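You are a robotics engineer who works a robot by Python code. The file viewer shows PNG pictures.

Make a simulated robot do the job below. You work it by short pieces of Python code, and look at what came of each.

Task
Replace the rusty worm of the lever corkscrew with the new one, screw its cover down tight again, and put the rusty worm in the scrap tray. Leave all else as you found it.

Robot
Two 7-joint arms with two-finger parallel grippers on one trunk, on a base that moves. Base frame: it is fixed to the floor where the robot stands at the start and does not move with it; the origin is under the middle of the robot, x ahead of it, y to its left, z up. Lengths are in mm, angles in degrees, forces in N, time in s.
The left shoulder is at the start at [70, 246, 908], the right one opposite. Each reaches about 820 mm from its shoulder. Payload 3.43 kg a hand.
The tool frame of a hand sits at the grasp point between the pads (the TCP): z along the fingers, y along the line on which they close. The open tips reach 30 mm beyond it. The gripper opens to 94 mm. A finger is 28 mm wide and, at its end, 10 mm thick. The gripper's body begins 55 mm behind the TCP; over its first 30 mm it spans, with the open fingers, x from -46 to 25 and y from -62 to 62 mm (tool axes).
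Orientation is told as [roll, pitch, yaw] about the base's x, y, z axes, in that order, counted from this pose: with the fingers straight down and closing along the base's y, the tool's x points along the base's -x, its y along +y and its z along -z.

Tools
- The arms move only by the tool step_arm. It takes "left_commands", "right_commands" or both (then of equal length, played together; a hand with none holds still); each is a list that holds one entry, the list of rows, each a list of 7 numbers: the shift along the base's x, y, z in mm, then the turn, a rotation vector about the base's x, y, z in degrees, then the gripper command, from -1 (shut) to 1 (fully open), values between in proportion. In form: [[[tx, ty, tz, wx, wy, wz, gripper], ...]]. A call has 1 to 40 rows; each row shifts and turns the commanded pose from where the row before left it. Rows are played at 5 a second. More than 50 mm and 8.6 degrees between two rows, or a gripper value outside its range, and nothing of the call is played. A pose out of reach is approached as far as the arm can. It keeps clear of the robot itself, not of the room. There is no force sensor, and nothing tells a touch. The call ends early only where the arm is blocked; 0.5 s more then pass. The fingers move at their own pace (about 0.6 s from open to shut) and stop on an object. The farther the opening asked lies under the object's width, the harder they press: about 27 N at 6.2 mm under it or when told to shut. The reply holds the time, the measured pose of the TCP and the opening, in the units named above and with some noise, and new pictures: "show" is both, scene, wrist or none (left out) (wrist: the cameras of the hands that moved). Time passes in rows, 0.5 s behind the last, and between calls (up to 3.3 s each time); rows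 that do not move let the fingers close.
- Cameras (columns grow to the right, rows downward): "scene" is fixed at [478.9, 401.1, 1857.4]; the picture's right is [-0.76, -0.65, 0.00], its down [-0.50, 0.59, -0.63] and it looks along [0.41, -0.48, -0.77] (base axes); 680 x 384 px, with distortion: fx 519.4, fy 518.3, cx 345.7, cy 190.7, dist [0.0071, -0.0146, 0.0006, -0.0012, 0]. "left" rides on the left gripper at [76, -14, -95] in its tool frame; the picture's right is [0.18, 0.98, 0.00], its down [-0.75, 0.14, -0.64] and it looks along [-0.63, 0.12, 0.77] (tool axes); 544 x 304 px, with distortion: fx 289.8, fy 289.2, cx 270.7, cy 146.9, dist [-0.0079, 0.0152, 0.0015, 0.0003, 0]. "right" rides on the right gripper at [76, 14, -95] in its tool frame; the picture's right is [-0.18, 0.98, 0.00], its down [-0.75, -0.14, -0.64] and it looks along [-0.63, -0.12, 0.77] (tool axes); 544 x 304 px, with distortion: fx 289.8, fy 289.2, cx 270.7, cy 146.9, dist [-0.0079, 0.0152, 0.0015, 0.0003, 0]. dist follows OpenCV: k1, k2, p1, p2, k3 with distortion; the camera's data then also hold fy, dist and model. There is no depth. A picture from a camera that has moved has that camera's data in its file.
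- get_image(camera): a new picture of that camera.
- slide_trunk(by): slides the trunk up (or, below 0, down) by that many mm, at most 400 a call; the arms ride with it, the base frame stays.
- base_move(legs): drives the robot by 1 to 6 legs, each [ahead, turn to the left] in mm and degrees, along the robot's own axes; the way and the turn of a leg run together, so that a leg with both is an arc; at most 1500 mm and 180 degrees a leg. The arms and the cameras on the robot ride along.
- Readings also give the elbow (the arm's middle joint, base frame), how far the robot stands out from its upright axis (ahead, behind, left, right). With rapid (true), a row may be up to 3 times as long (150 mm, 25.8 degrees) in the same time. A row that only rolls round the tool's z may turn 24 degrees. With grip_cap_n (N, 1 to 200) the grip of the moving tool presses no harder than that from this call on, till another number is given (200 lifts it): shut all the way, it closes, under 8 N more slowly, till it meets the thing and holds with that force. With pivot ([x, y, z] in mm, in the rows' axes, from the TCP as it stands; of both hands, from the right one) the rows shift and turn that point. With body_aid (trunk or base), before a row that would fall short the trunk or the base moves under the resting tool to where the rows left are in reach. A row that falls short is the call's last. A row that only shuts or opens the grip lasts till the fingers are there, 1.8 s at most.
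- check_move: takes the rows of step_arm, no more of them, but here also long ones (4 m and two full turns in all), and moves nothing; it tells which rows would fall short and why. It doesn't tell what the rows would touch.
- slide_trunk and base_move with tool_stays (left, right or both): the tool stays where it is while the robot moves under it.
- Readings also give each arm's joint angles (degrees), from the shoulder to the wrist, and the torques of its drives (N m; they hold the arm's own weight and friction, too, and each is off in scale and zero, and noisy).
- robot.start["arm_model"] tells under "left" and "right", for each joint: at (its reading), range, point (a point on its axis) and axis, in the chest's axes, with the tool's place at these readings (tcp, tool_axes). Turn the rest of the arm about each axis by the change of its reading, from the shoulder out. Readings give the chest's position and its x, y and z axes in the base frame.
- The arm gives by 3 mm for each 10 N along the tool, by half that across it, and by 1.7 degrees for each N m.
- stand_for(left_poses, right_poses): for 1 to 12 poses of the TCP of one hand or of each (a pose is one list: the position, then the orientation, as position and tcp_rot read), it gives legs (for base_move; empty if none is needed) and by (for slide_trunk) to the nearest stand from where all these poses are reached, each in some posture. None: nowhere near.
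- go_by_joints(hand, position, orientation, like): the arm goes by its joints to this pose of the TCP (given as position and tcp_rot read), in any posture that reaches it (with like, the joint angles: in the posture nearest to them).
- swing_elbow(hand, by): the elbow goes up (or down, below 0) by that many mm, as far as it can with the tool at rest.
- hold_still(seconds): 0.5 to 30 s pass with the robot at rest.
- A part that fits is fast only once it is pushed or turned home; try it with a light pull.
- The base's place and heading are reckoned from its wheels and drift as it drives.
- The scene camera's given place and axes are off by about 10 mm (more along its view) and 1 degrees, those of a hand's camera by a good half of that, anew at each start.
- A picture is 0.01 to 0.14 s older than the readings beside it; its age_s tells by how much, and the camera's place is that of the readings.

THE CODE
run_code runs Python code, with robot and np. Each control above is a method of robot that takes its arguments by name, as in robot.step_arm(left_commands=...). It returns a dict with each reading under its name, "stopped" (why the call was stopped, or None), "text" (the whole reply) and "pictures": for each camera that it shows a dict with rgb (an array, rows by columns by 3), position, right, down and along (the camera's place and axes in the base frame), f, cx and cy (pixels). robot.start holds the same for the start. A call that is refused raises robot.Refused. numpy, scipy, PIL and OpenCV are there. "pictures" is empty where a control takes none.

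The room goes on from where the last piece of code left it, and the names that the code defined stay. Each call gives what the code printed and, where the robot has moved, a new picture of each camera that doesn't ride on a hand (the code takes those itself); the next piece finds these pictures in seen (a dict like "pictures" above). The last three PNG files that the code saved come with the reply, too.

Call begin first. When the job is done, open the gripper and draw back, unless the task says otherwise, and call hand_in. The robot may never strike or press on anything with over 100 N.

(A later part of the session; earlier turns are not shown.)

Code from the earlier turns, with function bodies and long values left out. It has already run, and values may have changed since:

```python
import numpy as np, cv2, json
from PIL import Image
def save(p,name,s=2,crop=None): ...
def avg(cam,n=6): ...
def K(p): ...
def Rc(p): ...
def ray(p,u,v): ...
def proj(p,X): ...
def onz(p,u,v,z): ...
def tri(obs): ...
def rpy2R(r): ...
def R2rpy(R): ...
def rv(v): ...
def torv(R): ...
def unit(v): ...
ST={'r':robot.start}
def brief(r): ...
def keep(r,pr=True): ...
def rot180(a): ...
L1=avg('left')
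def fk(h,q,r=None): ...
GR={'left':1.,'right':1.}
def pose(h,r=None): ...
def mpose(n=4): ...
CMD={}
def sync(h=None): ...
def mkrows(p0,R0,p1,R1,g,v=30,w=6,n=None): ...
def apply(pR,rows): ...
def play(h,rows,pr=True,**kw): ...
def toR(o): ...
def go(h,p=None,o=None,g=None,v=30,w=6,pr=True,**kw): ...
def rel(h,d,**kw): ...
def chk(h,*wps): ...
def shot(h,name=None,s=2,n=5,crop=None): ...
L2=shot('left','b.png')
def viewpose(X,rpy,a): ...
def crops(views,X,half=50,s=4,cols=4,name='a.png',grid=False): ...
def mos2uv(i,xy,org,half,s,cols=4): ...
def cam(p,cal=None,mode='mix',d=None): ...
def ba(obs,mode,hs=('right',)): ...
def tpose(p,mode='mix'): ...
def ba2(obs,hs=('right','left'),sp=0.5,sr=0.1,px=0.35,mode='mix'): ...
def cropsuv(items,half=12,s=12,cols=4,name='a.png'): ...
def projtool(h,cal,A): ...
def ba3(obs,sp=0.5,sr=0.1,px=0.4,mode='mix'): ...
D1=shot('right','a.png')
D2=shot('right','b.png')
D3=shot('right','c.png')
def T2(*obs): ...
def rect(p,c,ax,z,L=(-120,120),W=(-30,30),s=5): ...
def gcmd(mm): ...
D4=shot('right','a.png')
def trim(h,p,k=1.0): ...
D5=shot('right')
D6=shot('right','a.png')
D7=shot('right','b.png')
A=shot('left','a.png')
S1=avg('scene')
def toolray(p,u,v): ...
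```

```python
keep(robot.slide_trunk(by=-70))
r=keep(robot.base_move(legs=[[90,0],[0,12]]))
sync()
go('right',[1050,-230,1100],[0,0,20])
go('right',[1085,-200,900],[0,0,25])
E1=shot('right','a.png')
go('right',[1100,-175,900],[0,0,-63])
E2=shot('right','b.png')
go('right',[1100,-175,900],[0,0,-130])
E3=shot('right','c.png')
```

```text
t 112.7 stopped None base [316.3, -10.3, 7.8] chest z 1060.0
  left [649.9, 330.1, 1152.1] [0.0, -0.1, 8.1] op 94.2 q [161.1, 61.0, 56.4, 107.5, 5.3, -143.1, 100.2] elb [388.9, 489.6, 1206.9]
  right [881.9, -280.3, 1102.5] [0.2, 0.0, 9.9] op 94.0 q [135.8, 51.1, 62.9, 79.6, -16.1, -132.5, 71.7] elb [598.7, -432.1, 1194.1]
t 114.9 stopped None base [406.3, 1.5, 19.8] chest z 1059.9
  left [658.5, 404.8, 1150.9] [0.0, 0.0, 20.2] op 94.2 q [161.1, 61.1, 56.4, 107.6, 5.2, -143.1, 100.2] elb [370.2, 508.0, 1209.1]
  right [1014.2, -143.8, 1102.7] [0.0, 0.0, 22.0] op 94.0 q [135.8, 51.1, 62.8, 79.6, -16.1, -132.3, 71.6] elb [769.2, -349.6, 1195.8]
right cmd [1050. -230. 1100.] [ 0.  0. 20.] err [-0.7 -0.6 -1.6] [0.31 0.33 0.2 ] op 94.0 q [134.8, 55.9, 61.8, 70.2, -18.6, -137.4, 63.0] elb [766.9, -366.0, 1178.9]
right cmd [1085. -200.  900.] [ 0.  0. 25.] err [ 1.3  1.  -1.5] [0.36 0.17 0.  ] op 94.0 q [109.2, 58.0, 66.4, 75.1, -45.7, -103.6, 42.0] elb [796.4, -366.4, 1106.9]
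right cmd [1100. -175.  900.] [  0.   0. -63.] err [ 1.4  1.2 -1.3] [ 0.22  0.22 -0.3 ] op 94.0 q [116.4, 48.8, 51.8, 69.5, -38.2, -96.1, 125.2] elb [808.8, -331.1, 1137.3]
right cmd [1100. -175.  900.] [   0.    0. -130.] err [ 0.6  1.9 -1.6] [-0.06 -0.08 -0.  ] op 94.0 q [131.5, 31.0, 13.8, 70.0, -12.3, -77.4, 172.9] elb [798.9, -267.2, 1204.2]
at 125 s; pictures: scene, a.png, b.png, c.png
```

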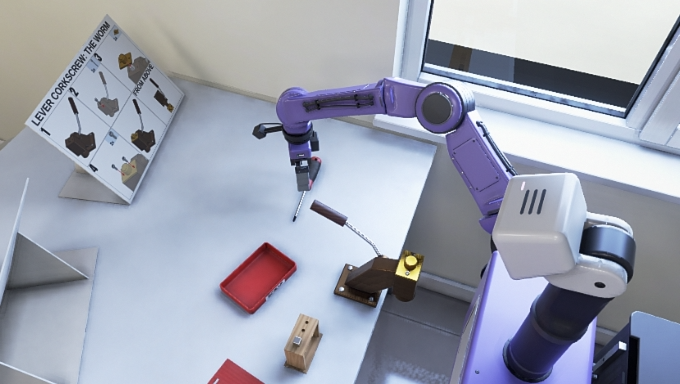

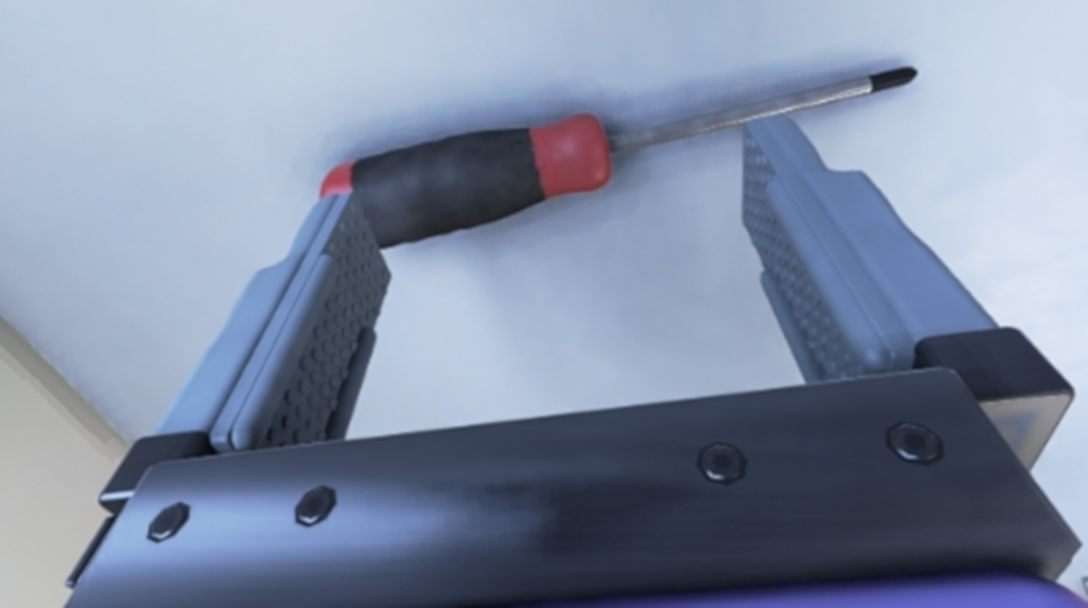

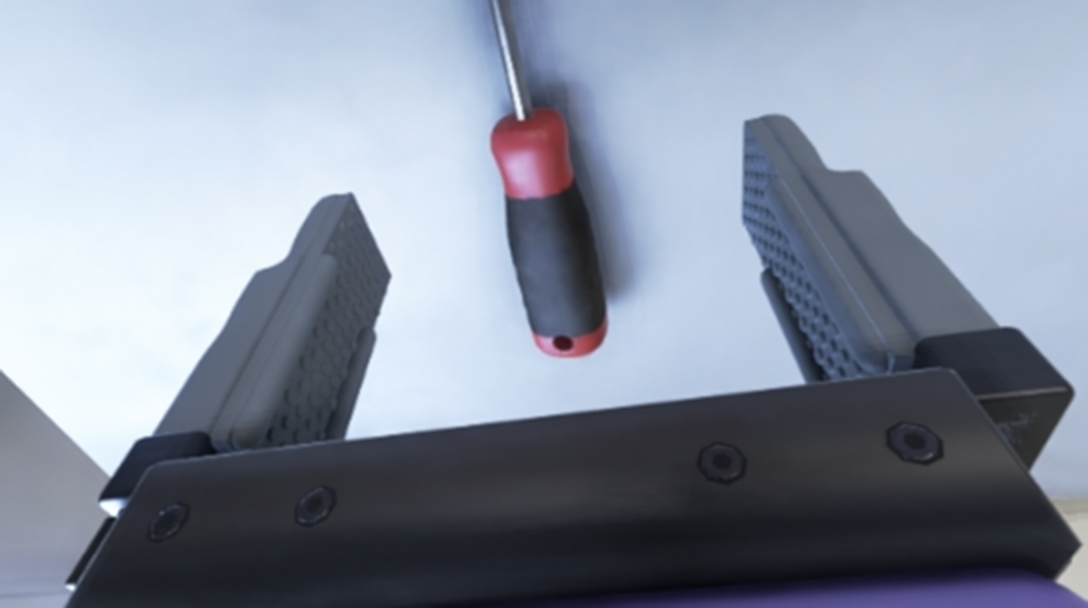

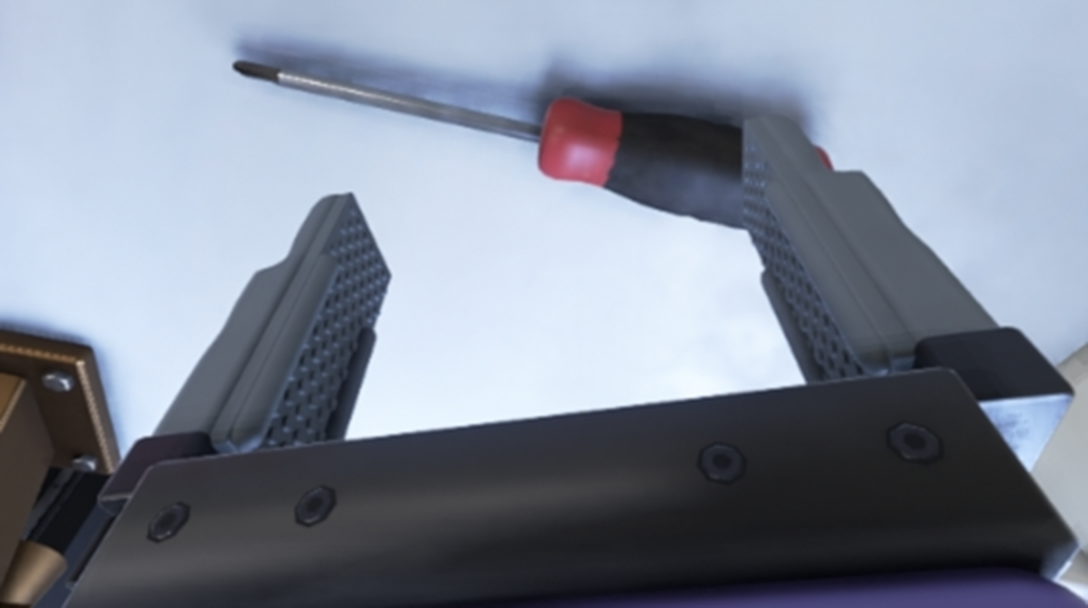

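```python
tip=T2((E1,918,71),(E3,232,65));print('tip',tip)
bl=T2((E1,872,83),(E3,278,75));print('black',bl)
hf=T2((E1,608,146),(E3,543,134),(E2,523,116));print('hf',hf)
ax=unit(hf[0]-tip[0]);axh=unit([ax[0],ax[1],0]); yawS=np.degrees(np.arctan2(ax[1],ax[0]));print(ax,yawS)
trim('right',E2)
G=hf[0]+35*axh
go('right',[G[0],G[1],890],[0,0,yawS],g=gcmd(55))
go('right',[G[0],G[1],838],v=10)
def jac(h,q=None):
    q=np.array(ST['r'][h+'_joint angles'] if q is None else q,float); p0,R0,_=fk(h,q); J=np.zeros((6,7))
    for i in range(7):
        qq=q.copy();qq[i]+=0.01;p,R,_=fk(h,qq);J[:3,i]=(p-p0)/1000/np.radians(.01);J[3:,i]=torv(R@R0.T)/.01
    return J
def tq(h): return np.array(ST['r'][h+'_joint torques'])
t0=None
for i in range(12):
    rel('right',[0,0,-1],pr=False)
    t=tq('right'); t0=t if t0 is None else t0
    jz=jac('right')[2]; Fz=-(jz@(t-t0))/(jz@jz)
    print(CMD['right'][0][2],ST['r']['right_position'][2],t,round(Fz,1))
    if Fz>5: break
E4=shot('right','a.png')
```

```text
tip (array([1046.11,  -84.53,  804.07]), [0.5365077958937093, 0.5365077958938232])
black (array([1052.87,  -97.5 ,  805.15]), [0.40805665485804804, 0.4080566548580488])
hf (array([1092.41, -176.23,  810.24]), [0.19912122622993705, 0.2727611988818346, 0.401675457676188])
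[ 0.45 -0.89  0.06] -63.210581404292434
right cmd [1108.18 -207.47  890.  ] [  0.     0.   -63.21] err [-0.98 -2.33 -0.9 ] [ 0.36 -0.27  0.01] op 54.9 q [128.8, 39.0, 19.9, 68.0, -20.2, -80.1, 106.3] elb [799.2, -304.9, 1183.9]
right cmd [1108.18 -207.47  838.  ] [  0.     0.   -63.21] err [-1.68 -1.23  1.1 ] [ 0.31 -0.18  0.11] op 54.9 q [123.2, 39.1, 20.1, 68.1, -22.9, -73.3, 104.2] elb [810.7, -296.2, 1160.6]
836.9999999999998 836.6 [15.33 -6.05  4.76 -3.75 -0.01  0.19  0.01] -0.0
835.9999999999998 834.9 [15.58 -6.05  4.78 -4.08  0.    0.2   0.05] -0.6
834.9999999999998 833.5 [16.34 -5.03  4.55 -3.42 -0.05  0.21  0.  ] -0.8
833.9999999999998 832.9 [15.42 -5.99  5.01 -3.93  0.    0.23  0.01] -0.4
832.9999999999998 831.7 [15.36 -5.92  4.7  -3.92  0.01  0.2   0.02] -0.1
831.9999999999998 830.4 [15.51 -5.85  4.8  -4.04  0.01  0.23  0.01] -0.4
830.9999999999998 830.5 [16.08 -5.48  4.52 -3.28 -0.06  0.23  0.03] -0.5
829.9999999999998 830.5 [14.52 -5.77  4.44 -3.77  0.06  0.24 -0.01] 1.4
828.9999999999998 830.4 [13.97 -4.49  3.51 -2.16  0.08  0.02  0.03] 4.0
827.9999999999998 830.3 [12.69 -5.24  3.96 -2.36  0.3   0.12  0.06] 5.2
at 134 s; pictures: scene, a.png
```

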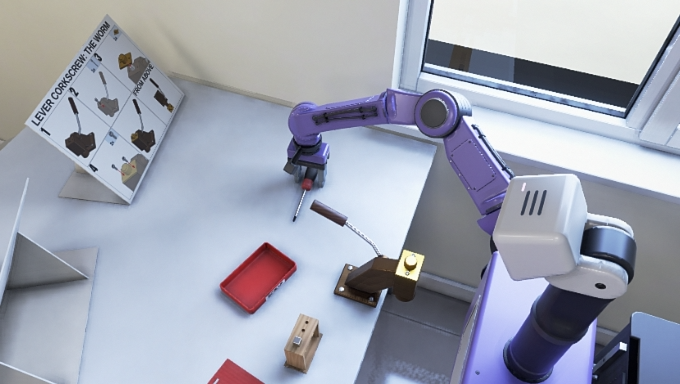

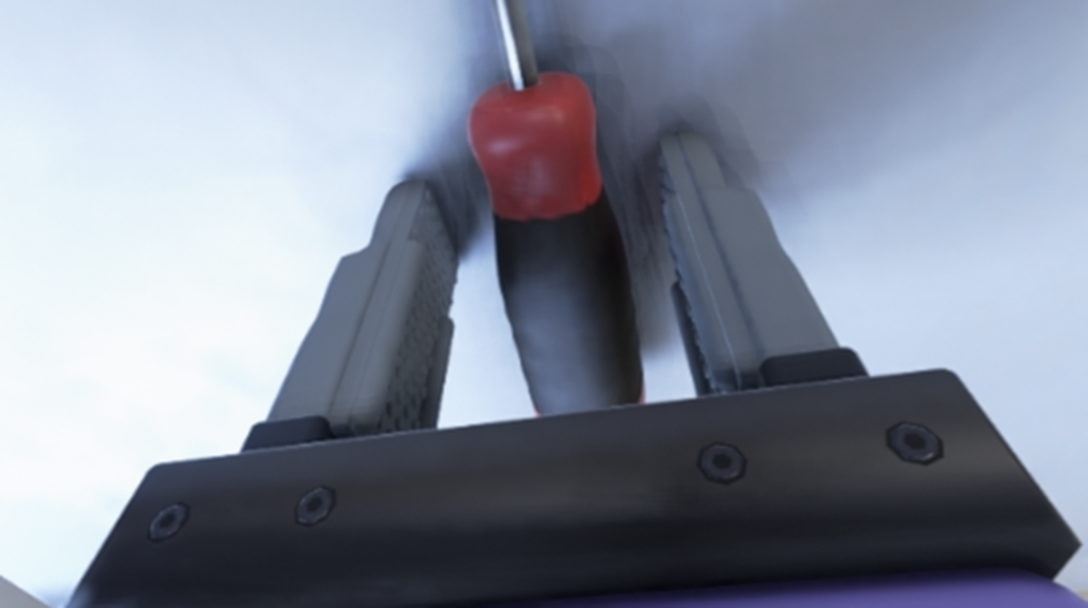

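```python
HOLD={'left':None,'right':None}
_play=play
def play(h,rows,pr=True,**kw):
    r=_play(h,rows,pr=pr,**kw)
    if HOLD[h] is not None and abs(r[h+'_opening']-HOLD[h])>2.5: raise RuntimeError('opening changed %s -> %s'%(HOLD[h],r[h+'_opening']))
    return r
rel('right',[0,0,8],v=4)
t,R=tpose(E4); print(t,CMD['right'][0])
G=hf[0]+52*axh; off=np.array([E4['tcp'][0]-t[0],E4['tcp'][1]-t[1],0])*0.7
go('right',[G[0]+off[0],G[1]+off[1],836],v=6)
go('right',[G[0]+off[0],G[1]+off[1],832],v=2)
play('right',[[0,0,0,0,0,0,gcmd(38)]])
play('right',[[0,0,0,0,0,0,-1]]*2)
E5=shot('right'); HOLD['right']=ST['r']['right_opening']
SD1=dict(grip=tpose(E5),hf=hf[0].copy(),ax=ax.copy())
rel('right',[0,0,12],v=3)
E6=shot('right')
keep(robot.hold_still(seconds=4),False)
E7=shot('right'); print(ST['r']['right_opening'])
def strip(ps,crop,s,name):
    Image.fromarray(np.hstack([np.array(Image.fromarray(p['rgb']).crop(crop).resize(((crop[2]-crop[0])*s,(crop[3]-crop[1])*s),Image.BICUBIC)) for p in ps])).save(name)
strip([E5,E6,E7],(210,0,330,210),4,'a.png')
```

```text
right cmd [1108.18 -207.47  836.  ] [  0.     0.   -63.21] err [-1.38 -0.63  0.6 ] [ 0.22 -0.22  0.21] op 55.1 q [122.8, 38.7, 19.9, 67.7, -22.5, -73.0, 103.8] elb [810.4, -301.5, 1160.2]
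[1106.97 -208.84  830.46] [1108.18 -207.47  836.  ]
right cmd [1116.69 -221.69  836.  ] [  0.     0.   -63.21] err [-1.99 -0.81 -0.  ] [ 0.22 -0.22  0.21] op 55.1 q [121.3, 39.2, 20.3, 64.3, -21.3, -74.5, 101.6] elb [814.1, -298.3, 1154.2]
right cmd [1116.69 -221.69  832.  ] [  0.     0.   -63.21] err [-0.89 -0.91 -1.8 ] [ 0.22 -0.22  0.21] op 55.1 q [120.7, 39.3, 20.2, 64.1, -21.4, -73.9, 101.2] elb [815.2, -298.0, 1151.3]
right cmd [1116.69 -221.69  832.  ] [  0.     0.   -63.21] err [-0.99 -0.51 -1.9 ] [ 0.22 -0.22  0.21] op 38.0 q [120.7, 39.2, 20.2, 64.1, -21.4, -73.9, 101.3] elb [815.2, -298.0, 1151.3]
right cmd [1116.69 -221.69  832.  ] [  0.     0.   -63.21] err [-0.79 -0.51 -2.1 ] [ 0.22 -0.22  0.21] op 32.8 q [120.6, 39.2, 20.2, 64.0, -21.4, -73.9, 101.2] elb [812.4, -297.8, 1152.1]
right cmd [1116.69 -221.69  844.  ] [  0.     0.   -63.21] err [-0.89 -1.21 -1.2 ] [ 0.31 -0.18  0.11] op 32.8 q [121.9, 39.9, 21.1, 64.5, -22.1, -75.7, 102.5] elb [813.2, -302.0, 1156.2]
32.8
at 143 s; pictures: scene, a.png
```

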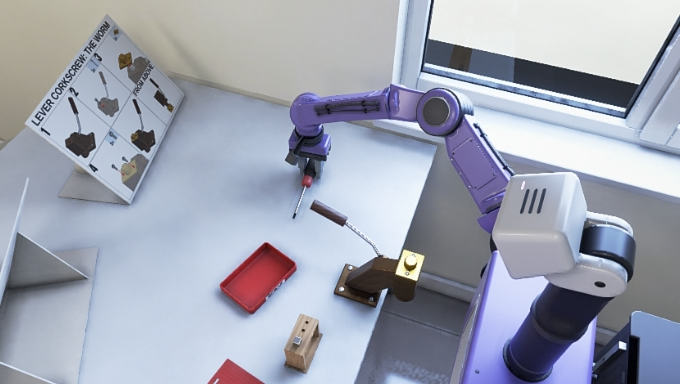

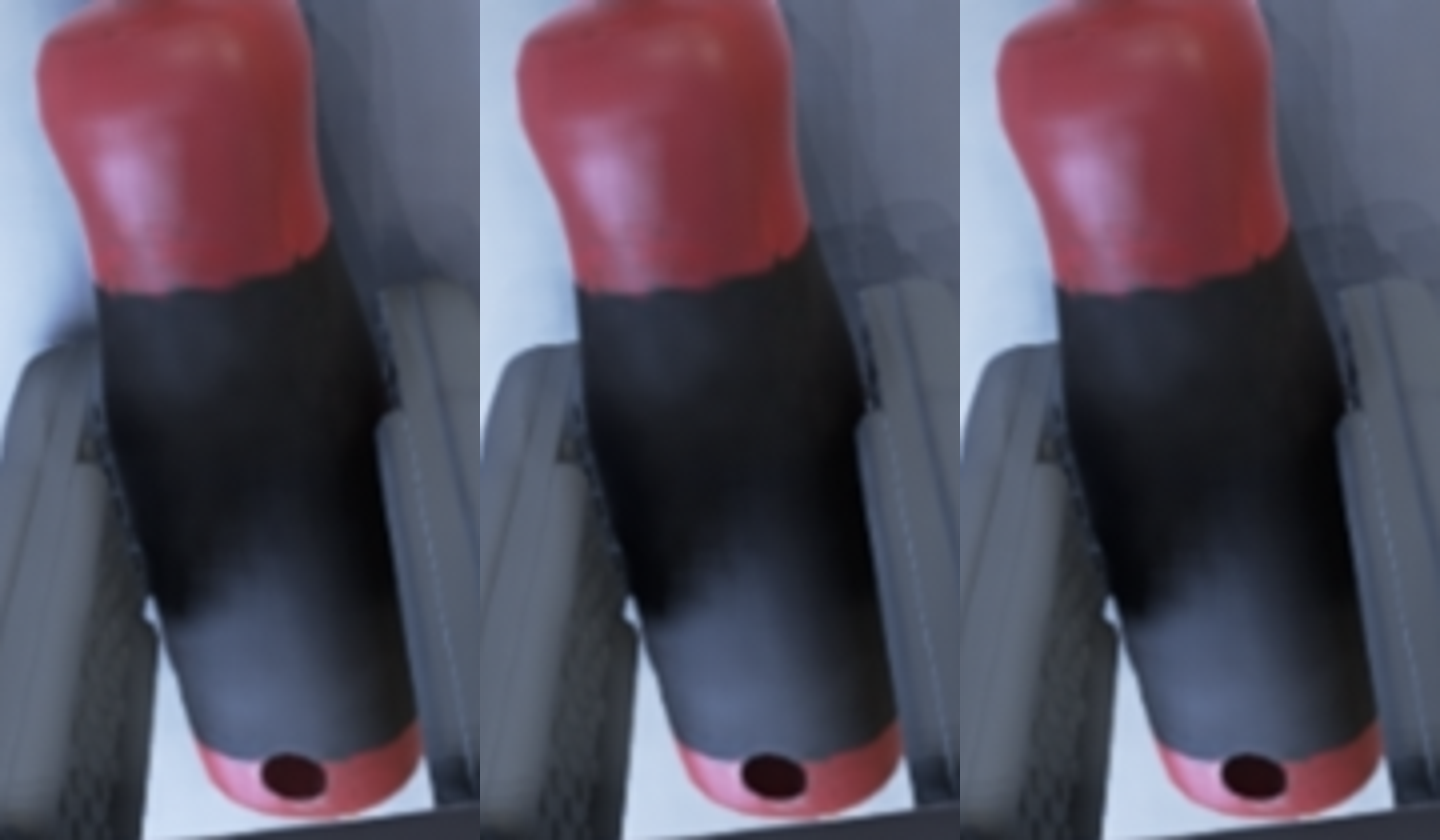

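```python
rel('right',[0,0,40],v=6)
go('right',[1100,-225,960],v=10)
E8=shot('right')
go('right',[1070,-230,1060],[0,0,-30],v=12,w=4)
go('right',[1030,-200,1090],[0,0,45],v=12,w=4)
E9=shot('right')
chk('right',([1000,-130,1180],[0,-90,55]))
strip([E7,E8,E9],(210,0,330,210),4,'a.png')
```

```text
right cmd [1116.69 -221.69  884.  ] [  0.     0.   -63.21] err [-0.39 -1.91 -0.1 ] [ 0.4  -0.13  0.11] op 32.8 q [126.8, 39.5, 19.9, 64.7, -19.4, -80.7, 103.9] elb [804.8, -304.0, 1176.8]
right cmd [1100. -225.  960.] [  0.     0.   -63.21] err [-2.  -1.2  0.1] [ 0.31 -0.18  0.11] op 32.8 q [138.0, 40.0, 18.2, 68.3, -16.3, -90.1, 108.7] elb [780.1, -314.5, 1212.2]
right cmd [1070. -230. 1060.] [  0.   0. -30.] err [ 0.8 -1.  -0.7] [ 0.38 -0.34 -0.1 ] op 32.8 q [148.1, 44.1, 25.4, 69.6, -14.3, -109.0, 87.7] elb [749.8, -342.8, 1227.2]
right cmd [1030. -200. 1090.] [ 0.  0. 45.] err [-2.4 -0.1 -0.7] [0.21 0.21 0.2 ] op 32.8 q [147.5, 51.7, 42.5, 78.2, -16.7, -122.7, 31.9] elb [747.7, -365.1, 1211.5]
every row is in reach
at 153 s; pictures: scene, a.png
```

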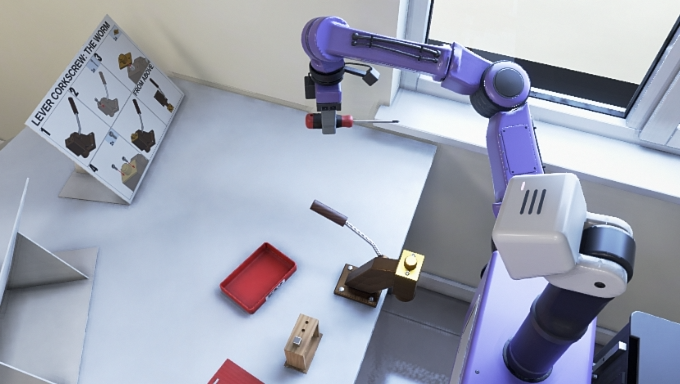

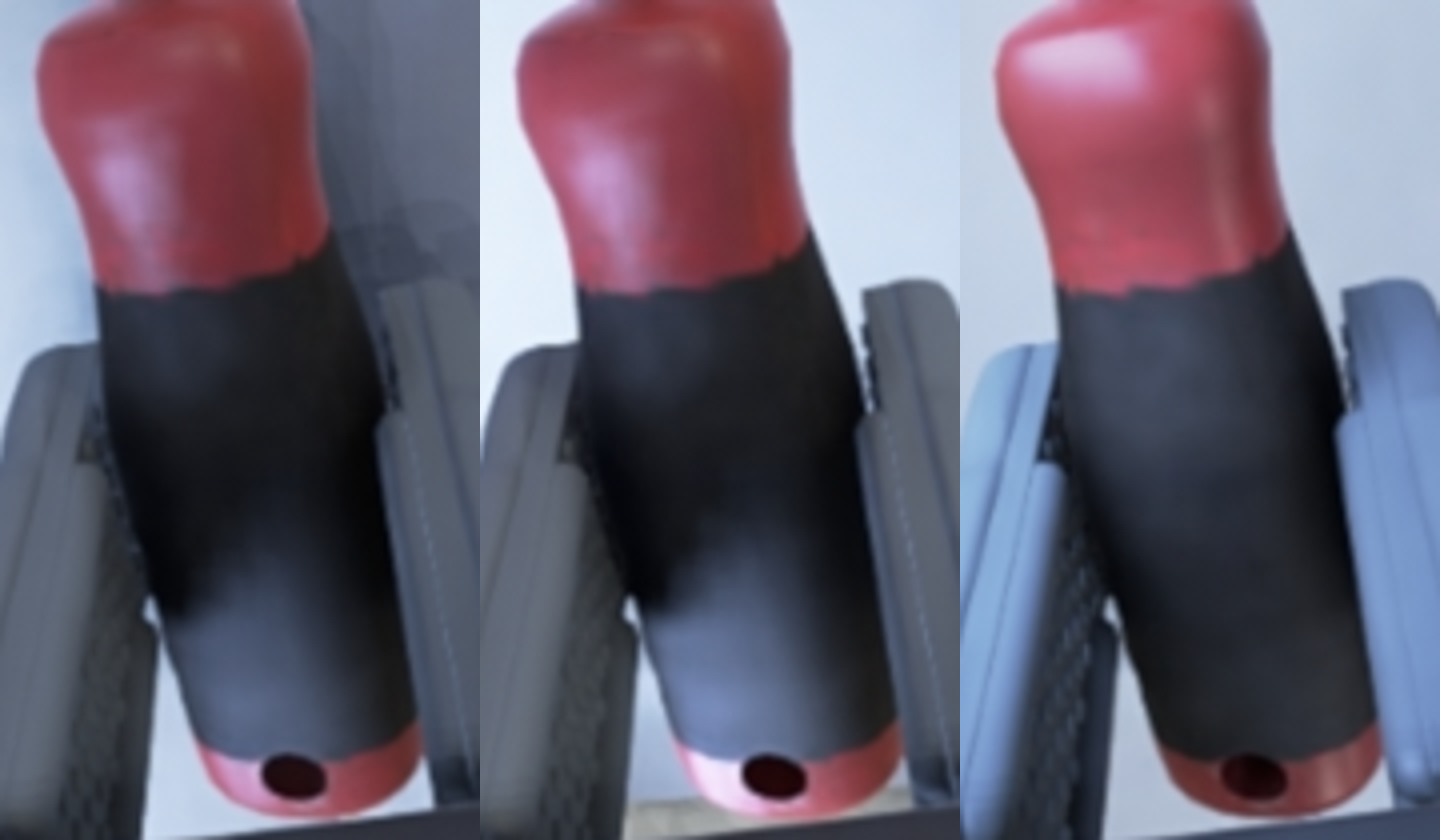

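```python
keep(robot.slide_trunk(by=100));sync()
chk('right',([900,20,1150],[0,-90,60]))
chk('left',([760,200,1260],[0,0,-30]),([900,20,1260],[0,0,-30]),([900,20,1170],[0,0,-30]))
go('right',[980,-100,1190],[0,-70,55],v=12,w=3)
go('right',[900,20,1150],[0,-90,60],v=12,w=3)
E10=shot('right','a.png')
go('left',[760,200,1260],[0,0,-30])
go('left',[830,80,1240],[0,0,-30])
H1=shot('left','b.png')
```

```text
t 154.9 stopped None base [406.3, 1.6, 19.8] chest z 1159.8
  left [660.9, 403.7, 1251.0] [0.0, 0.0, 20.2] op 94.2 q [161.1, 61.1, 56.3, 107.7, 5.0, -142.8, 100.1] elb [368.2, 504.6, 1307.3]
  right [1028.9, -200.1, 1189.0] [0.2, -0.1, 45.0] op 32.8 q [146.8, 52.2, 43.8, 78.3, -17.0, -123.4, 32.7] elb [745.5, -368.3, 1306.2]
right hand would fall short: row 1 (row 1: joint 4, 5 at its end (1 is at the shoulder); short by 8.0 mm and 3.0 degrees; another posture of the arm reaches the last pose; with body_aid the robot looks for a place from which the rows are in reach)
left hand would fall short: row 2, 3 (row 2: the arm would meet the robot's body; short by 31.0 mm and 0.0 degrees; another posture of the arm reaches the last pose; with body_aid the robot looks for a place from which the rows are in reach)
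right cmd [ 980. -100. 1190.] [  0. -70.  55.] err [ 0.3 -0.8  0.4] [-0.14 -0.03  0.02] op 32.8 q [149.9, 97.4, 50.4, 126.0, -67.1, -46.5, 8.0] elb [665.2, -474.4, 1136.3]
!! STOP/ERR None [  9.2 -15.2   3.7] [-2.19  1.2  -0.6 ]
time_s: 163.2
left_position: [661.4, 403.9, 1250.5]
left_tcp_rot: [0.0, 0.0, 20.2]
left_opening: 94.2
left_joint angles: [161.1, 61.1, 56.3, 107.6, 5.1, -142.9, 100.1]
left_joint torques: [7.89, -6.9, 6.65, -6.28, 0.01, 0.05, -0.01]
left_elbow: [368.2, 504.6, 1307.3]
right_position: [909.2, 4.8, 1153.7]
right_tcp_rot: [-1.5, -87.5, 60.9]
right_opening: 32.8
right_joint angles: [150.9, 89.5, 29.6, 142.1, -164.2, -15.1, 82.7]
right_joint torques: [7.61, -6.92, 7.27, 1.36, -0.26, 0.24, 0.1]
right_elbow: [683.8, -467.5, 1160.8]
right hand out of reach, approached as far as the arm can: row 12 (row 12: joint 4, 5 at its end (1 is at the shoulder); short by 8.0 mm and 1.0 degrees)
right joints allow a turn about the tool's z of: [90.0, -250.0]
trunk travel left (down, up): [-740.0, 100.0]
robot x, y, heading: [406.3, 1.6, 19.8]
stands out: [516.0, 272.0, 564.0, 603.0]
chest position: [406.0, 1.6, 1159.8]
chest axes: [[0.94, 0.341, -0.0002], [-0.341, 0.94, 0.0], [0.0002, 0.0, 1.0]]
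Traceback (most recent call last):
  File "code35", line 6, in <module>
    go('right',[900,20,1150],[0,-90,60],v=12,w=3)
    ~~^^^^^^^^^^^^^^^^^^^^^^^^^^^^^^^^^^^^^^^^^^^
  File "code8", line 31, in go
    return play(h,mkrows(p0,R0,p,R,g,v,w),pr=pr,**kw)
  File "code33", line 5, in play
    r=_play(h,rows,pr=pr,**kw)
  File "code8", line 24, in play
    print('!! STOP/ERR',r['stopped'],e,er); print(r['text']); sync(h); raise RuntimeError('move fell short')
                                                                       ^^^^^^^^^^^^^^^^^^^^^^^^^^^^^^^^^^^^^
RuntimeError: move fell short
at 163 s; pictures: scene
```

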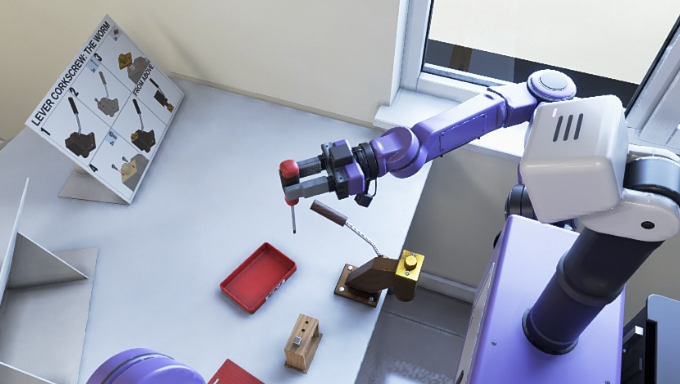

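```python
def ok(h,*wps,pr=True):
    p0,R0=CMD[h];rows=[]
    for p,o in wps:
        R=toR(o); rows+=mkrows(p0,R0,p,R,GR[h],1e4,1e4); p0,R0=np.array(p,float),R
    r=robot.check_move(**{h+'_commands':[rows]}); good='every row is in reach' in r['text']
    if pr or not good: print(h,r['text'])
    return good
_go=go
def go(h,p=None,o=None,g=None,v=30,w=6,pr=True,check=True,**kw):
    p0,R0=CMD[h]; pp=p0 if p is None else np.array(p,float); R=R0 if o is None else toR(o)
    if check and (np.linalg.norm(pp-p0)>25 or np.linalg.norm(torv(R@R0.T))>8) and not ok(h,(pp,R),pr=False): raise RuntimeError('not in reach')
    return _go(h,p,o,g,v,w,pr,**kw)
ok('right',([940,-40,1160],[0,-65,60]),([880,30,1130],[0,-45,105]))
```

```text
right every row is in reach
at 163 s; pictures: scene
```

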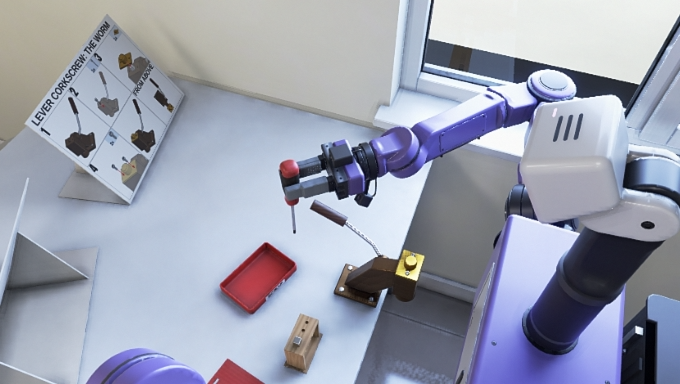

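```python
go('right',[940,-40,1170],[0,-65,60],v=10,w=3)
go('right',[880,30,1150],[0,-45,105],v=10,w=3)
E10=shot('right')
tR,RR=tpose(E10)
# left frame: z along the right's x (handle -> tip), y along the right's -z or +z, camera toward the robot
zL=RR[:,0]; xL=RR[:,1]*(1 if RR[0,1]<0 else -1); RL=np.array([xL,np.cross(zL,xL),zL]).T
print(R2rpy(RL),RL)
end=tR+RR@np.array([-51,0,15.])
print(ok('left',(end-110*zL+40*xL,RL),(end-60*zL,RL),(end+25*zL,RL)))
```

```text
right cmd [ 940.  -40. 1170.] [  0. -65.  60.] err [-0.1 -3.   1.2] [ 0.11  0.18 -0.05] op 32.8 q [156.2, 89.3, 41.5, 131.7, -71.1, -44.0, 17.0] elb [681.4, -467.8, 1173.3]
right cmd [ 880.   30. 1150.] [  0. -45. 105.] err [ 0.3 -0.9  0.3] [-0.19  0.32  0.05] op 32.8 q [140.1, 60.4, 54.2, 112.7, -14.1, -68.0, -31.0] elb [751.4, -390.8, 1272.6]
[-45.12   0.37  15.05] [[-0.97 -0.19  0.18]
 [-0.26  0.68 -0.69]
 [ 0.01 -0.71 -0.71]]
left every row is in reach
True
at 169 s; pictures: scene
```

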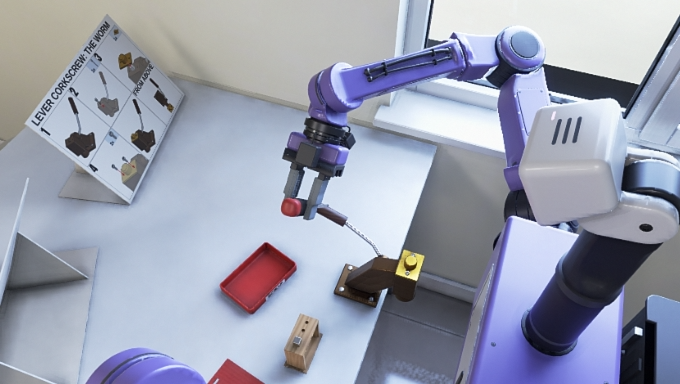

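```python
go('left',end-130*zL+40*xL,RL,v=25)
go('left',end-60*zL+20*xL,RL,v=15)
H1=shot('left','a.png')
RL2=rv(zL*-75)@RL
print(R2rpy(RL2))
go('left',end-60*zL+10*RL2[:,0],RL2,v=15,w=8)
H2=shot('left','b.png')
```

```text
left cmd [ 806.04  152.64 1267.76] [-45.12   0.37  15.05] err [-1.64 -1.74  1.94] [0.01 0.03 0.05] op 94.2 q [132.7, 38.8, 78.9, 97.9, -6.3, -76.9, 73.1] elb [508.5, 469.7, 1319.7]
left cmd [ 837.92  109.85 1218.23] [-45.12   0.37  15.05] err [-1.42 -1.05  1.07] [0.01 0.03 0.05] op 94.2 q [127.5, 31.7, 77.4, 97.3, -13.1, -66.7, 69.6] elb [542.7, 449.5, 1313.0]
[-14.09  43.32  84.58]
left cmd [ 856.55  107.8  1224.96] [-14.09  43.32  84.58] err [-1.55  0.5   0.74] [0.05 0.35 0.18] op 94.2 q [139.8, 24.1, 60.9, 91.7, 6.3, -64.4, 130.0] elb [530.8, 412.3, 1358.8]
at 176 s; pictures: scene, a.png, b.png
```

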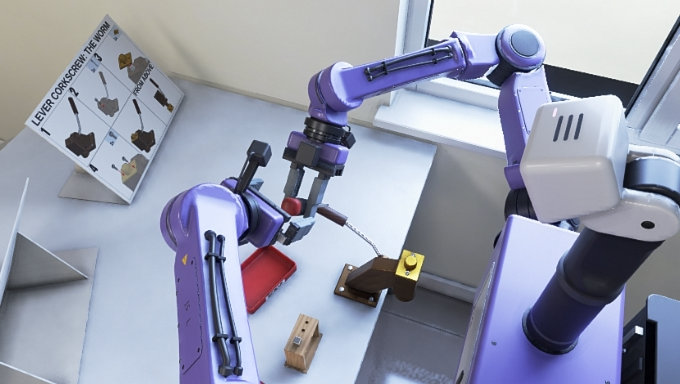

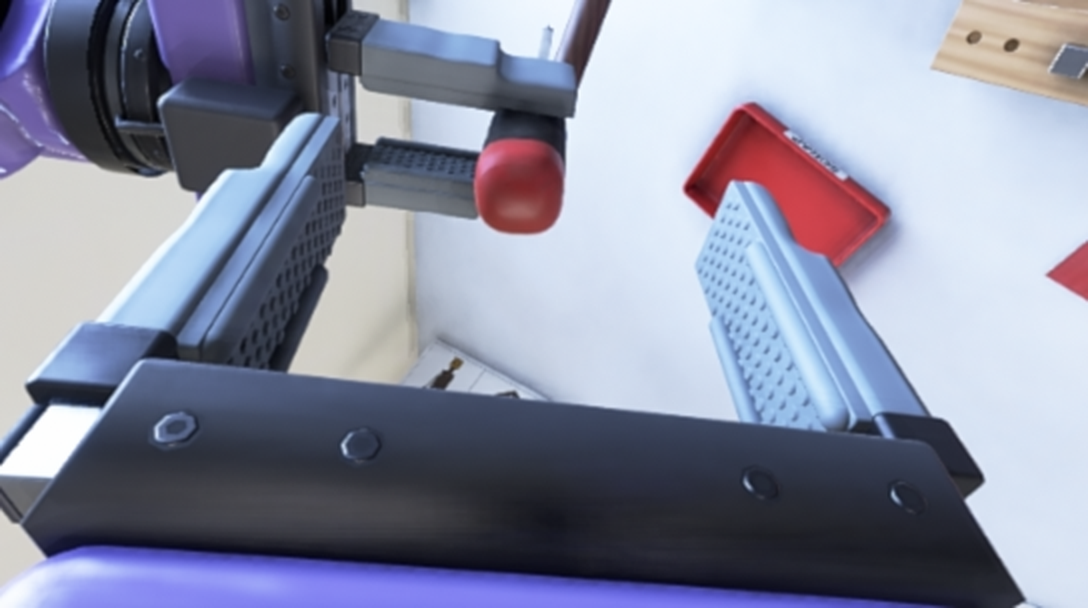

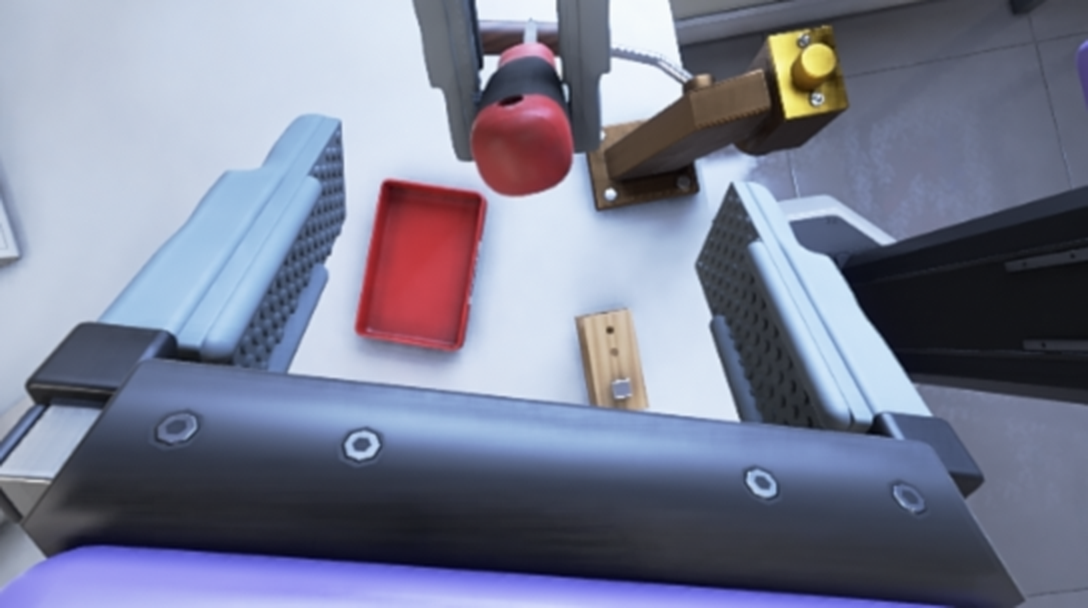

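```python
def overlay(p,pts,crop,s,name=None,lines=(),col=(0,255,0),q=None):
    q=q or (cam(p) if 'h' in p else p)
    im=np.array(Image.fromarray(p['rgb']).crop(crop).resize(((crop[2]-crop[0])*s,(crop[3]-crop[1])*s),Image.BICUBIC))
    f=lambda X:((proj(q,X)+0.5-np.array(crop[:2]))*s)
    if len(pts):
        for u,v in f(pts): cv2.circle(im,(int(round(u)),int(round(v))),2,col,-1)
    for L in lines: cv2.polylines(im,[np.round(f(L)*16).astype(np.int32)],False,col,1,cv2.LINE_AA,4)
    if name: Image.fromarray(im).save(name)
    return im
tg,Rg=SD1['grip']; hfT=Rg.T@(SD1['hf']-tg); axT=Rg.T@SD1['ax']; print(hfT,axT)
hfT[1]=0; axT[1]=0
pts=[tR+RR@(hfT+axT*d) for d in [-100,-85,-50,0,50,90,103]]
a=overlay(H1,pts,(220,0,310,130),8);b=overlay(H2,pts,(220,0,310,130),8)
Image.fromarray(np.hstack([a,b])).save('a.png')
```

```text
[52.36  0.07 20.25] [-1.   -0.   -0.06]
at 176 s; pictures: a.png
```

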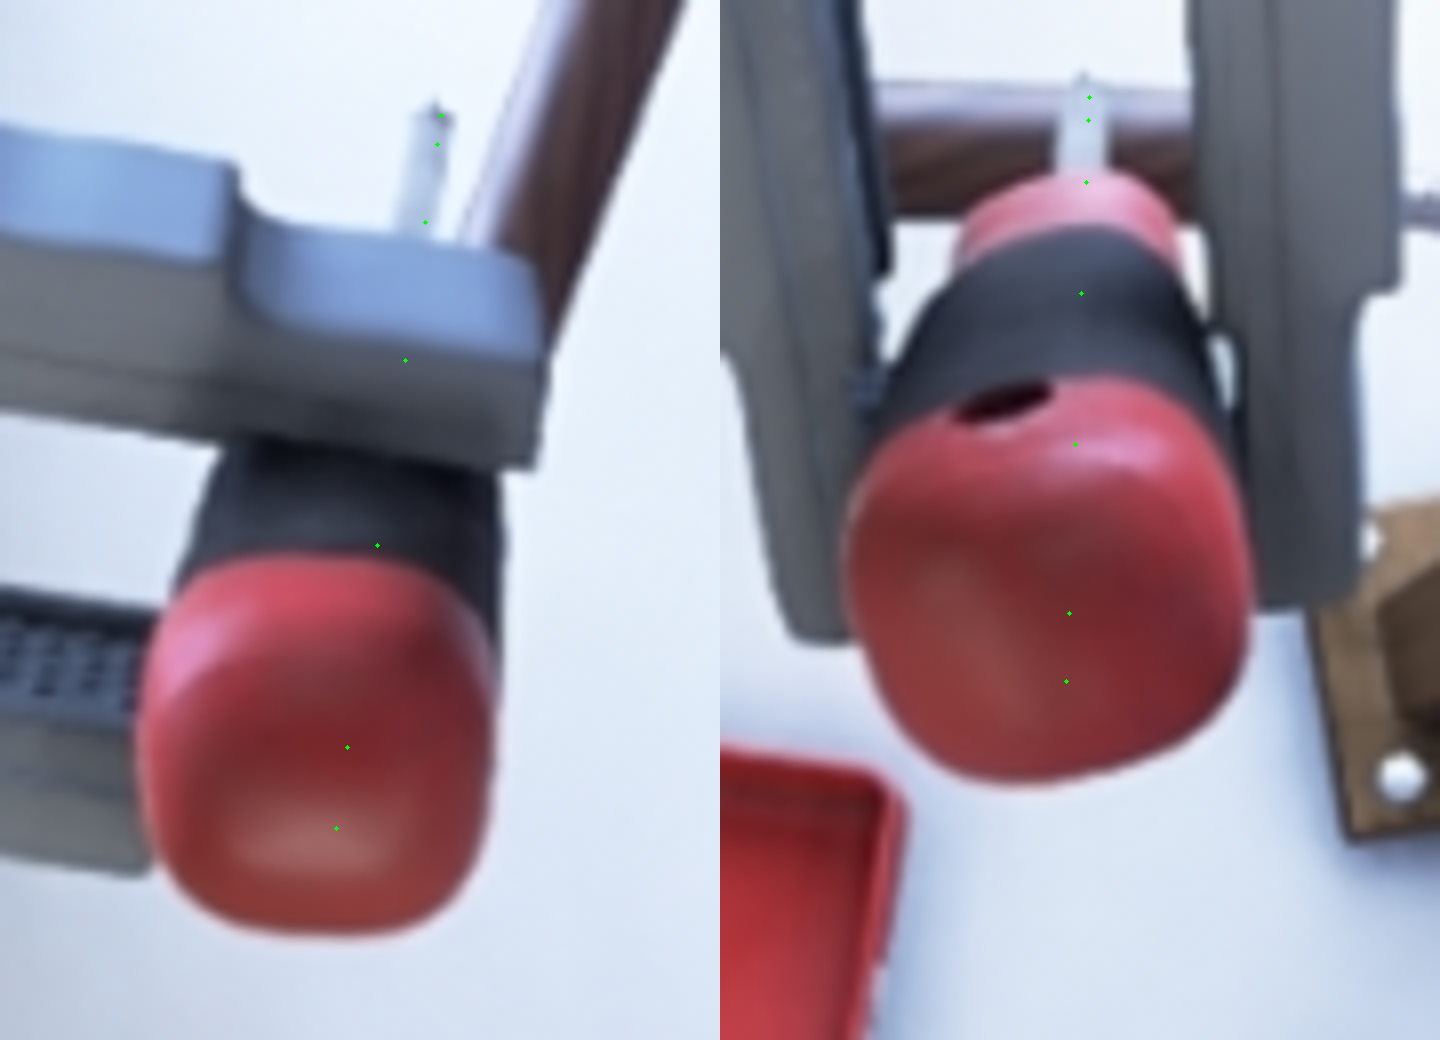

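```python
def Tc(*obs):  # (view,crop origin,scale,x,y)
    return tri([(cam(p) if 'h' in p else p,o[0]+x/s-.5,o[1]+y/s-.5) for p,o,s,x,y in obs])
tp=Tc((H1,(220,0),8,436,105),(H2,(220,0),8,364,76)); en=Tc((H1,(220,0),8,317,745),(H2,(220,0),8,327,590))
print(tp,en,RR.T@(tp[0]-tR),RR.T@(en[0]-tR))
Ta=tR+RR@np.array([152.3,-0.0,0]); 
tpT=RR.T@(tp[0]-tR); enT=RR.T@(en[0]-tR)
# depth along the axis is weak: cut the rays with the known planes x=const in the right tool frame
def cut(p,o,s,x,y,t,R,axis,val):
    oo,d=ray(cam(p),o[0]+x/s-.5,o[1]+y/s-.5); oo=R.T@(oo-t); d=R.T@d; return oo+d*(val-oo[axis])/d[axis]
print(cut(H1,(220,0),8,436,105,tR,RR,0,154),cut(H2,(220,0),8,364,76,tR,RR,0,154))
print(cut(H1,(220,0),8,317,745,tR,RR,0,-38),cut(H2,(220,0),8,327,590,tR,RR,0,-38))
```

```text
(array([ 904.78,  -63.49, 1018.72]), [0.20041376856359694, 0.20041376856359536]) (array([ 872.33,   62.56, 1167.11]), [0.5534606257395511, 0.5534606257396475]) [160.6   -0.87  25.89] [-36.33  -1.28  12.59]
[154.     0.74  25.6 ] [154.    -0.55  24.02]
[-38.     0.1   12.08] [-38.    -1.52  12.28]
at 176 s; pictures: none, as the robot has not moved
```

```python
A_tip=np.array([154,0,24.8]);A_end=np.array([-38,-0.7,12.2]);aT=unit(A_tip-A_end)
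zL=RR@aT; xL=unit(RL[:,0]-zL*(RL[:,0]@zL)); RL3=rv(zL*-10)@np.array([xL,np.cross(zL,xL),zL]).T
PL=tR+RR@(A_end+aT*(-11))
trim('left',H1,0.5);trim('left',H2,0.5)
go('left',PL-55*zL,RL3,g=gcmd(48),v=15,w=8)
H3=shot('left');print(tpose(H3)[0]-H3['tcp']);trim('left',H3,0.6)
go('left',PL-15*zL,RL3,v=8)
H4=shot('left');print(tpose(H4)[0]-H4['tcp']);trim('left',H4,0.5)
go('left',PL,RL3,v=4)
H5=shot('left','a.png');H5r=shot('right','b.png');print(tpose(H5)[0]-H5['tcp'])
```

```text
left cmd [ 860.76  105.55 1218.1 ] [-40.86   7.11  22.45] err [ 0.44 -0.25 -0.2 ] [-0.24  0.21 -0.24] op 47.5 q [128.6, 25.4, 74.6, 89.2, -9.4, -71.3, 78.4] elb [559.2, 425.6, 1327.3]
[-0.03  0.33 -0.52]
left cmd [ 867.29   79.93 1188.08] [-40.86   7.11  22.45] err [-0.09 -1.13  0.82] [ 0.1  -0.08 -0.16] op 47.5 q [126.3, 22.0, 74.3, 90.0, -13.6, -65.7, 78.2] elb [573.9, 412.2, 1317.0]
[ 0.03 -0.34  0.72]
left cmd [ 869.74   70.33 1176.83] [-40.86   7.11  22.45] err [-0.04 -1.73  1.57] [ 0.1  -0.08 -0.16] op 47.5 q [125.6, 20.5, 73.7, 90.1, -14.6, -63.3, 77.7] elb [581.8, 407.9, 1316.2]
[-0.28 -1.23  1.14]
at 181 s; pictures: scene, a.png, b.png
```

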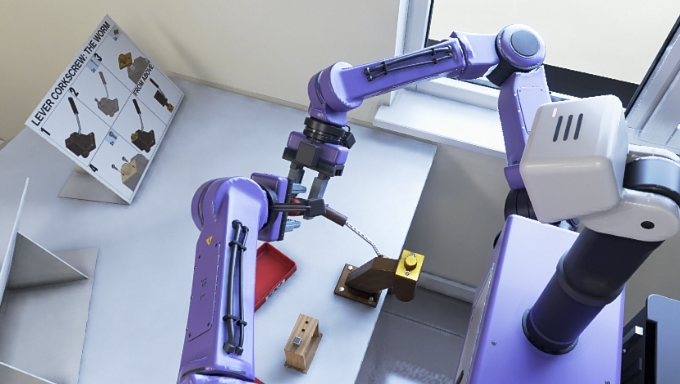

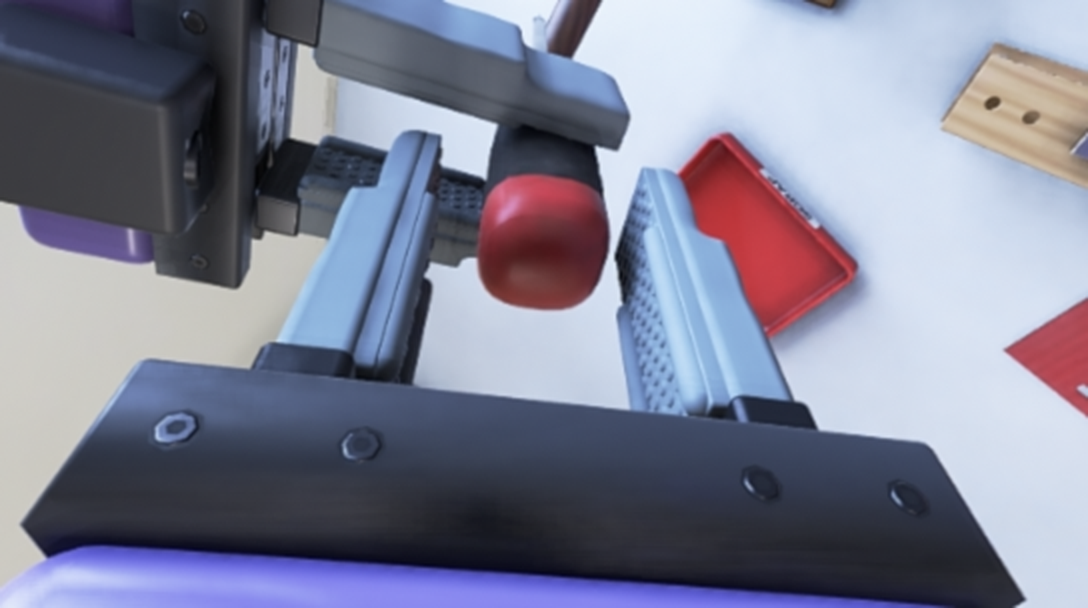

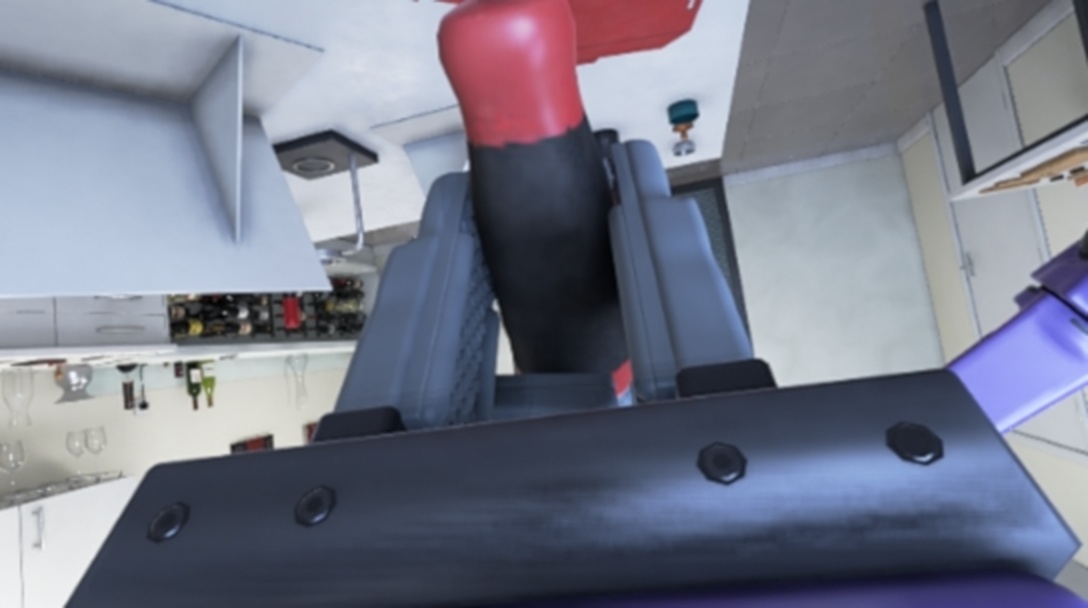

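```python
def sq(t,R,z,a=15.5,n=3.0,c=(0,0),rot=0):
    th=np.linspace(0,2*np.pi,73); x=a*np.sign(np.cos(th))*np.abs(np.cos(th))**(2/n); y=a*np.sign(np.sin(th))*np.abs(np.sin(th))**(2/n)
    return t+(np.c_[x,y,0*x]@rv([0,0,rot]).T+[c[0],c[1],z])@R.T
t,R=tpose(H5)
overlay(H5,[t+R@[0,0,z] for z in [0,11,50,200]],(200,0,340,170),6,'a.png',lines=[sq(t,R,14)]);
```

```text
at 181 s; pictures: a.png
```

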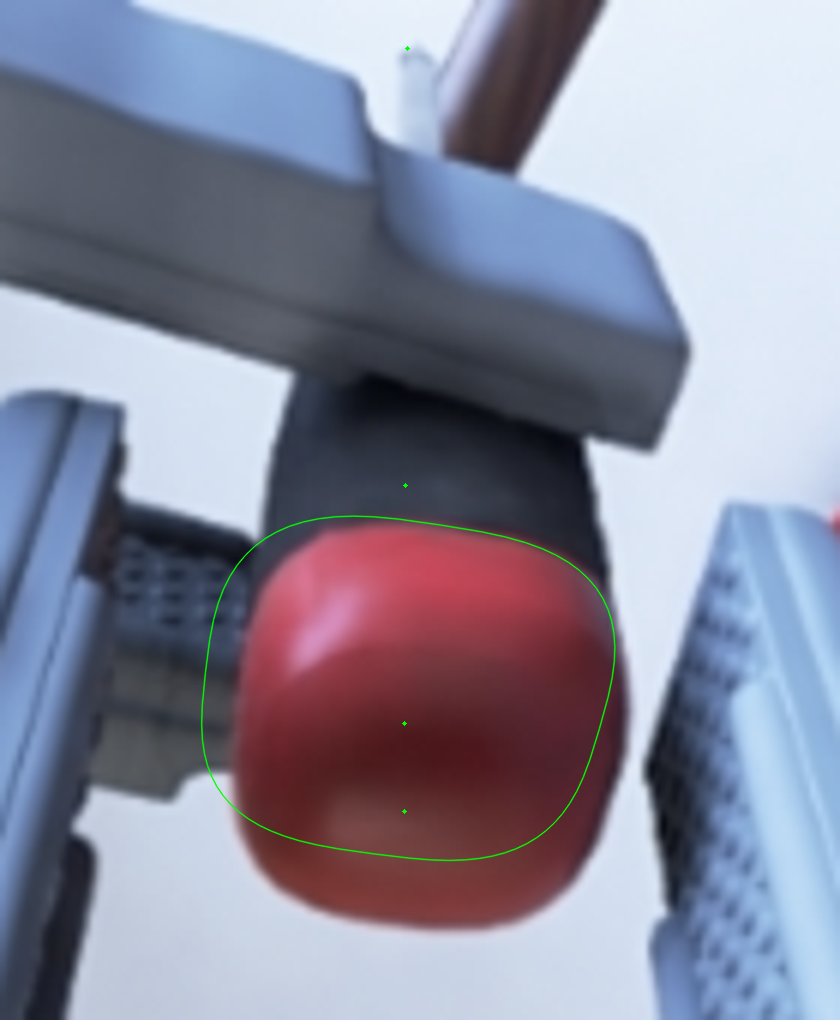

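```python
rel('left',1.7*RL3[:,1])
play('left',[[0,0,0,0,0,0,gcmd(36)]]);play('left',[[0,0,0,0,0,0,-1]]*2)
H6=shot('left');print(ST['r']['right_opening'],ST['r']['left_opening'],tq('left'),tq('right'))
assert 26<ST['r']['left_opening']<35
HOLD['right']=None
play('right',[[0,0,0,0,0,0,gcmd(40)]]*2)
keep(robot.hold_still(seconds=1.5),False)
H7=shot('left');print(ST['r']['left_opening'])
HOLD['left']=ST['r']['left_opening']
def axov(p,zs=(0,11,50,200),zsq=14):
    t,R=tpose(p);return overlay(p,[t+R@[0,0,z] for z in zs],(210,0,330,170),6,lines=[sq(t,R,zsq)])
Image.fromarray(np.hstack([axov(H6),axov(H7)])).save('a.png')
```

```text
left cmd [ 869.13   71.46 1175.72] [-40.86   7.11  22.45] err [ 1.07 -1.66  0.88] [ 0.1  -0.08 -0.16] op 47.5 q [125.5, 20.6, 73.6, 90.2, -14.7, -63.2, 77.4] elb [585.6, 406.7, 1315.9]
left cmd [ 869.13   71.46 1175.72] [-40.86   7.11  22.45] err [0.87 0.34 0.08] [-0.23 -0.33  0.29] op 35.5 q [125.6, 21.2, 73.4, 91.1, -15.2, -62.1, 77.4] elb [575.8, 408.0, 1315.3]
left cmd [ 869.13   71.46 1175.72] [-40.86   7.11  22.45] err [ 0.17 -1.56  0.68] [ 0.04 -0.21  0.35] op 28.7 q [125.7, 20.9, 73.4, 90.7, -15.0, -62.5, 77.6] elb [579.4, 406.6, 1315.0]
32.3 28.7 [14.3   2.7   8.11 -6.04  0.31  0.77  0.06] [11.73 -5.31  8.47 -1.46  0.48  0.66  0.01]
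right cmd [ 880.   30. 1150.] [  0. -45. 105.] err [ 2.  -2.7  2.1] [-0.03  0.5  -0.1 ] op 39.5 q [139.7, 60.6, 54.0, 112.8, -14.3, -67.6, -31.5] elb [746.0, -389.7, 1274.7]
28.7
at 186 s; pictures: scene, a.png
```

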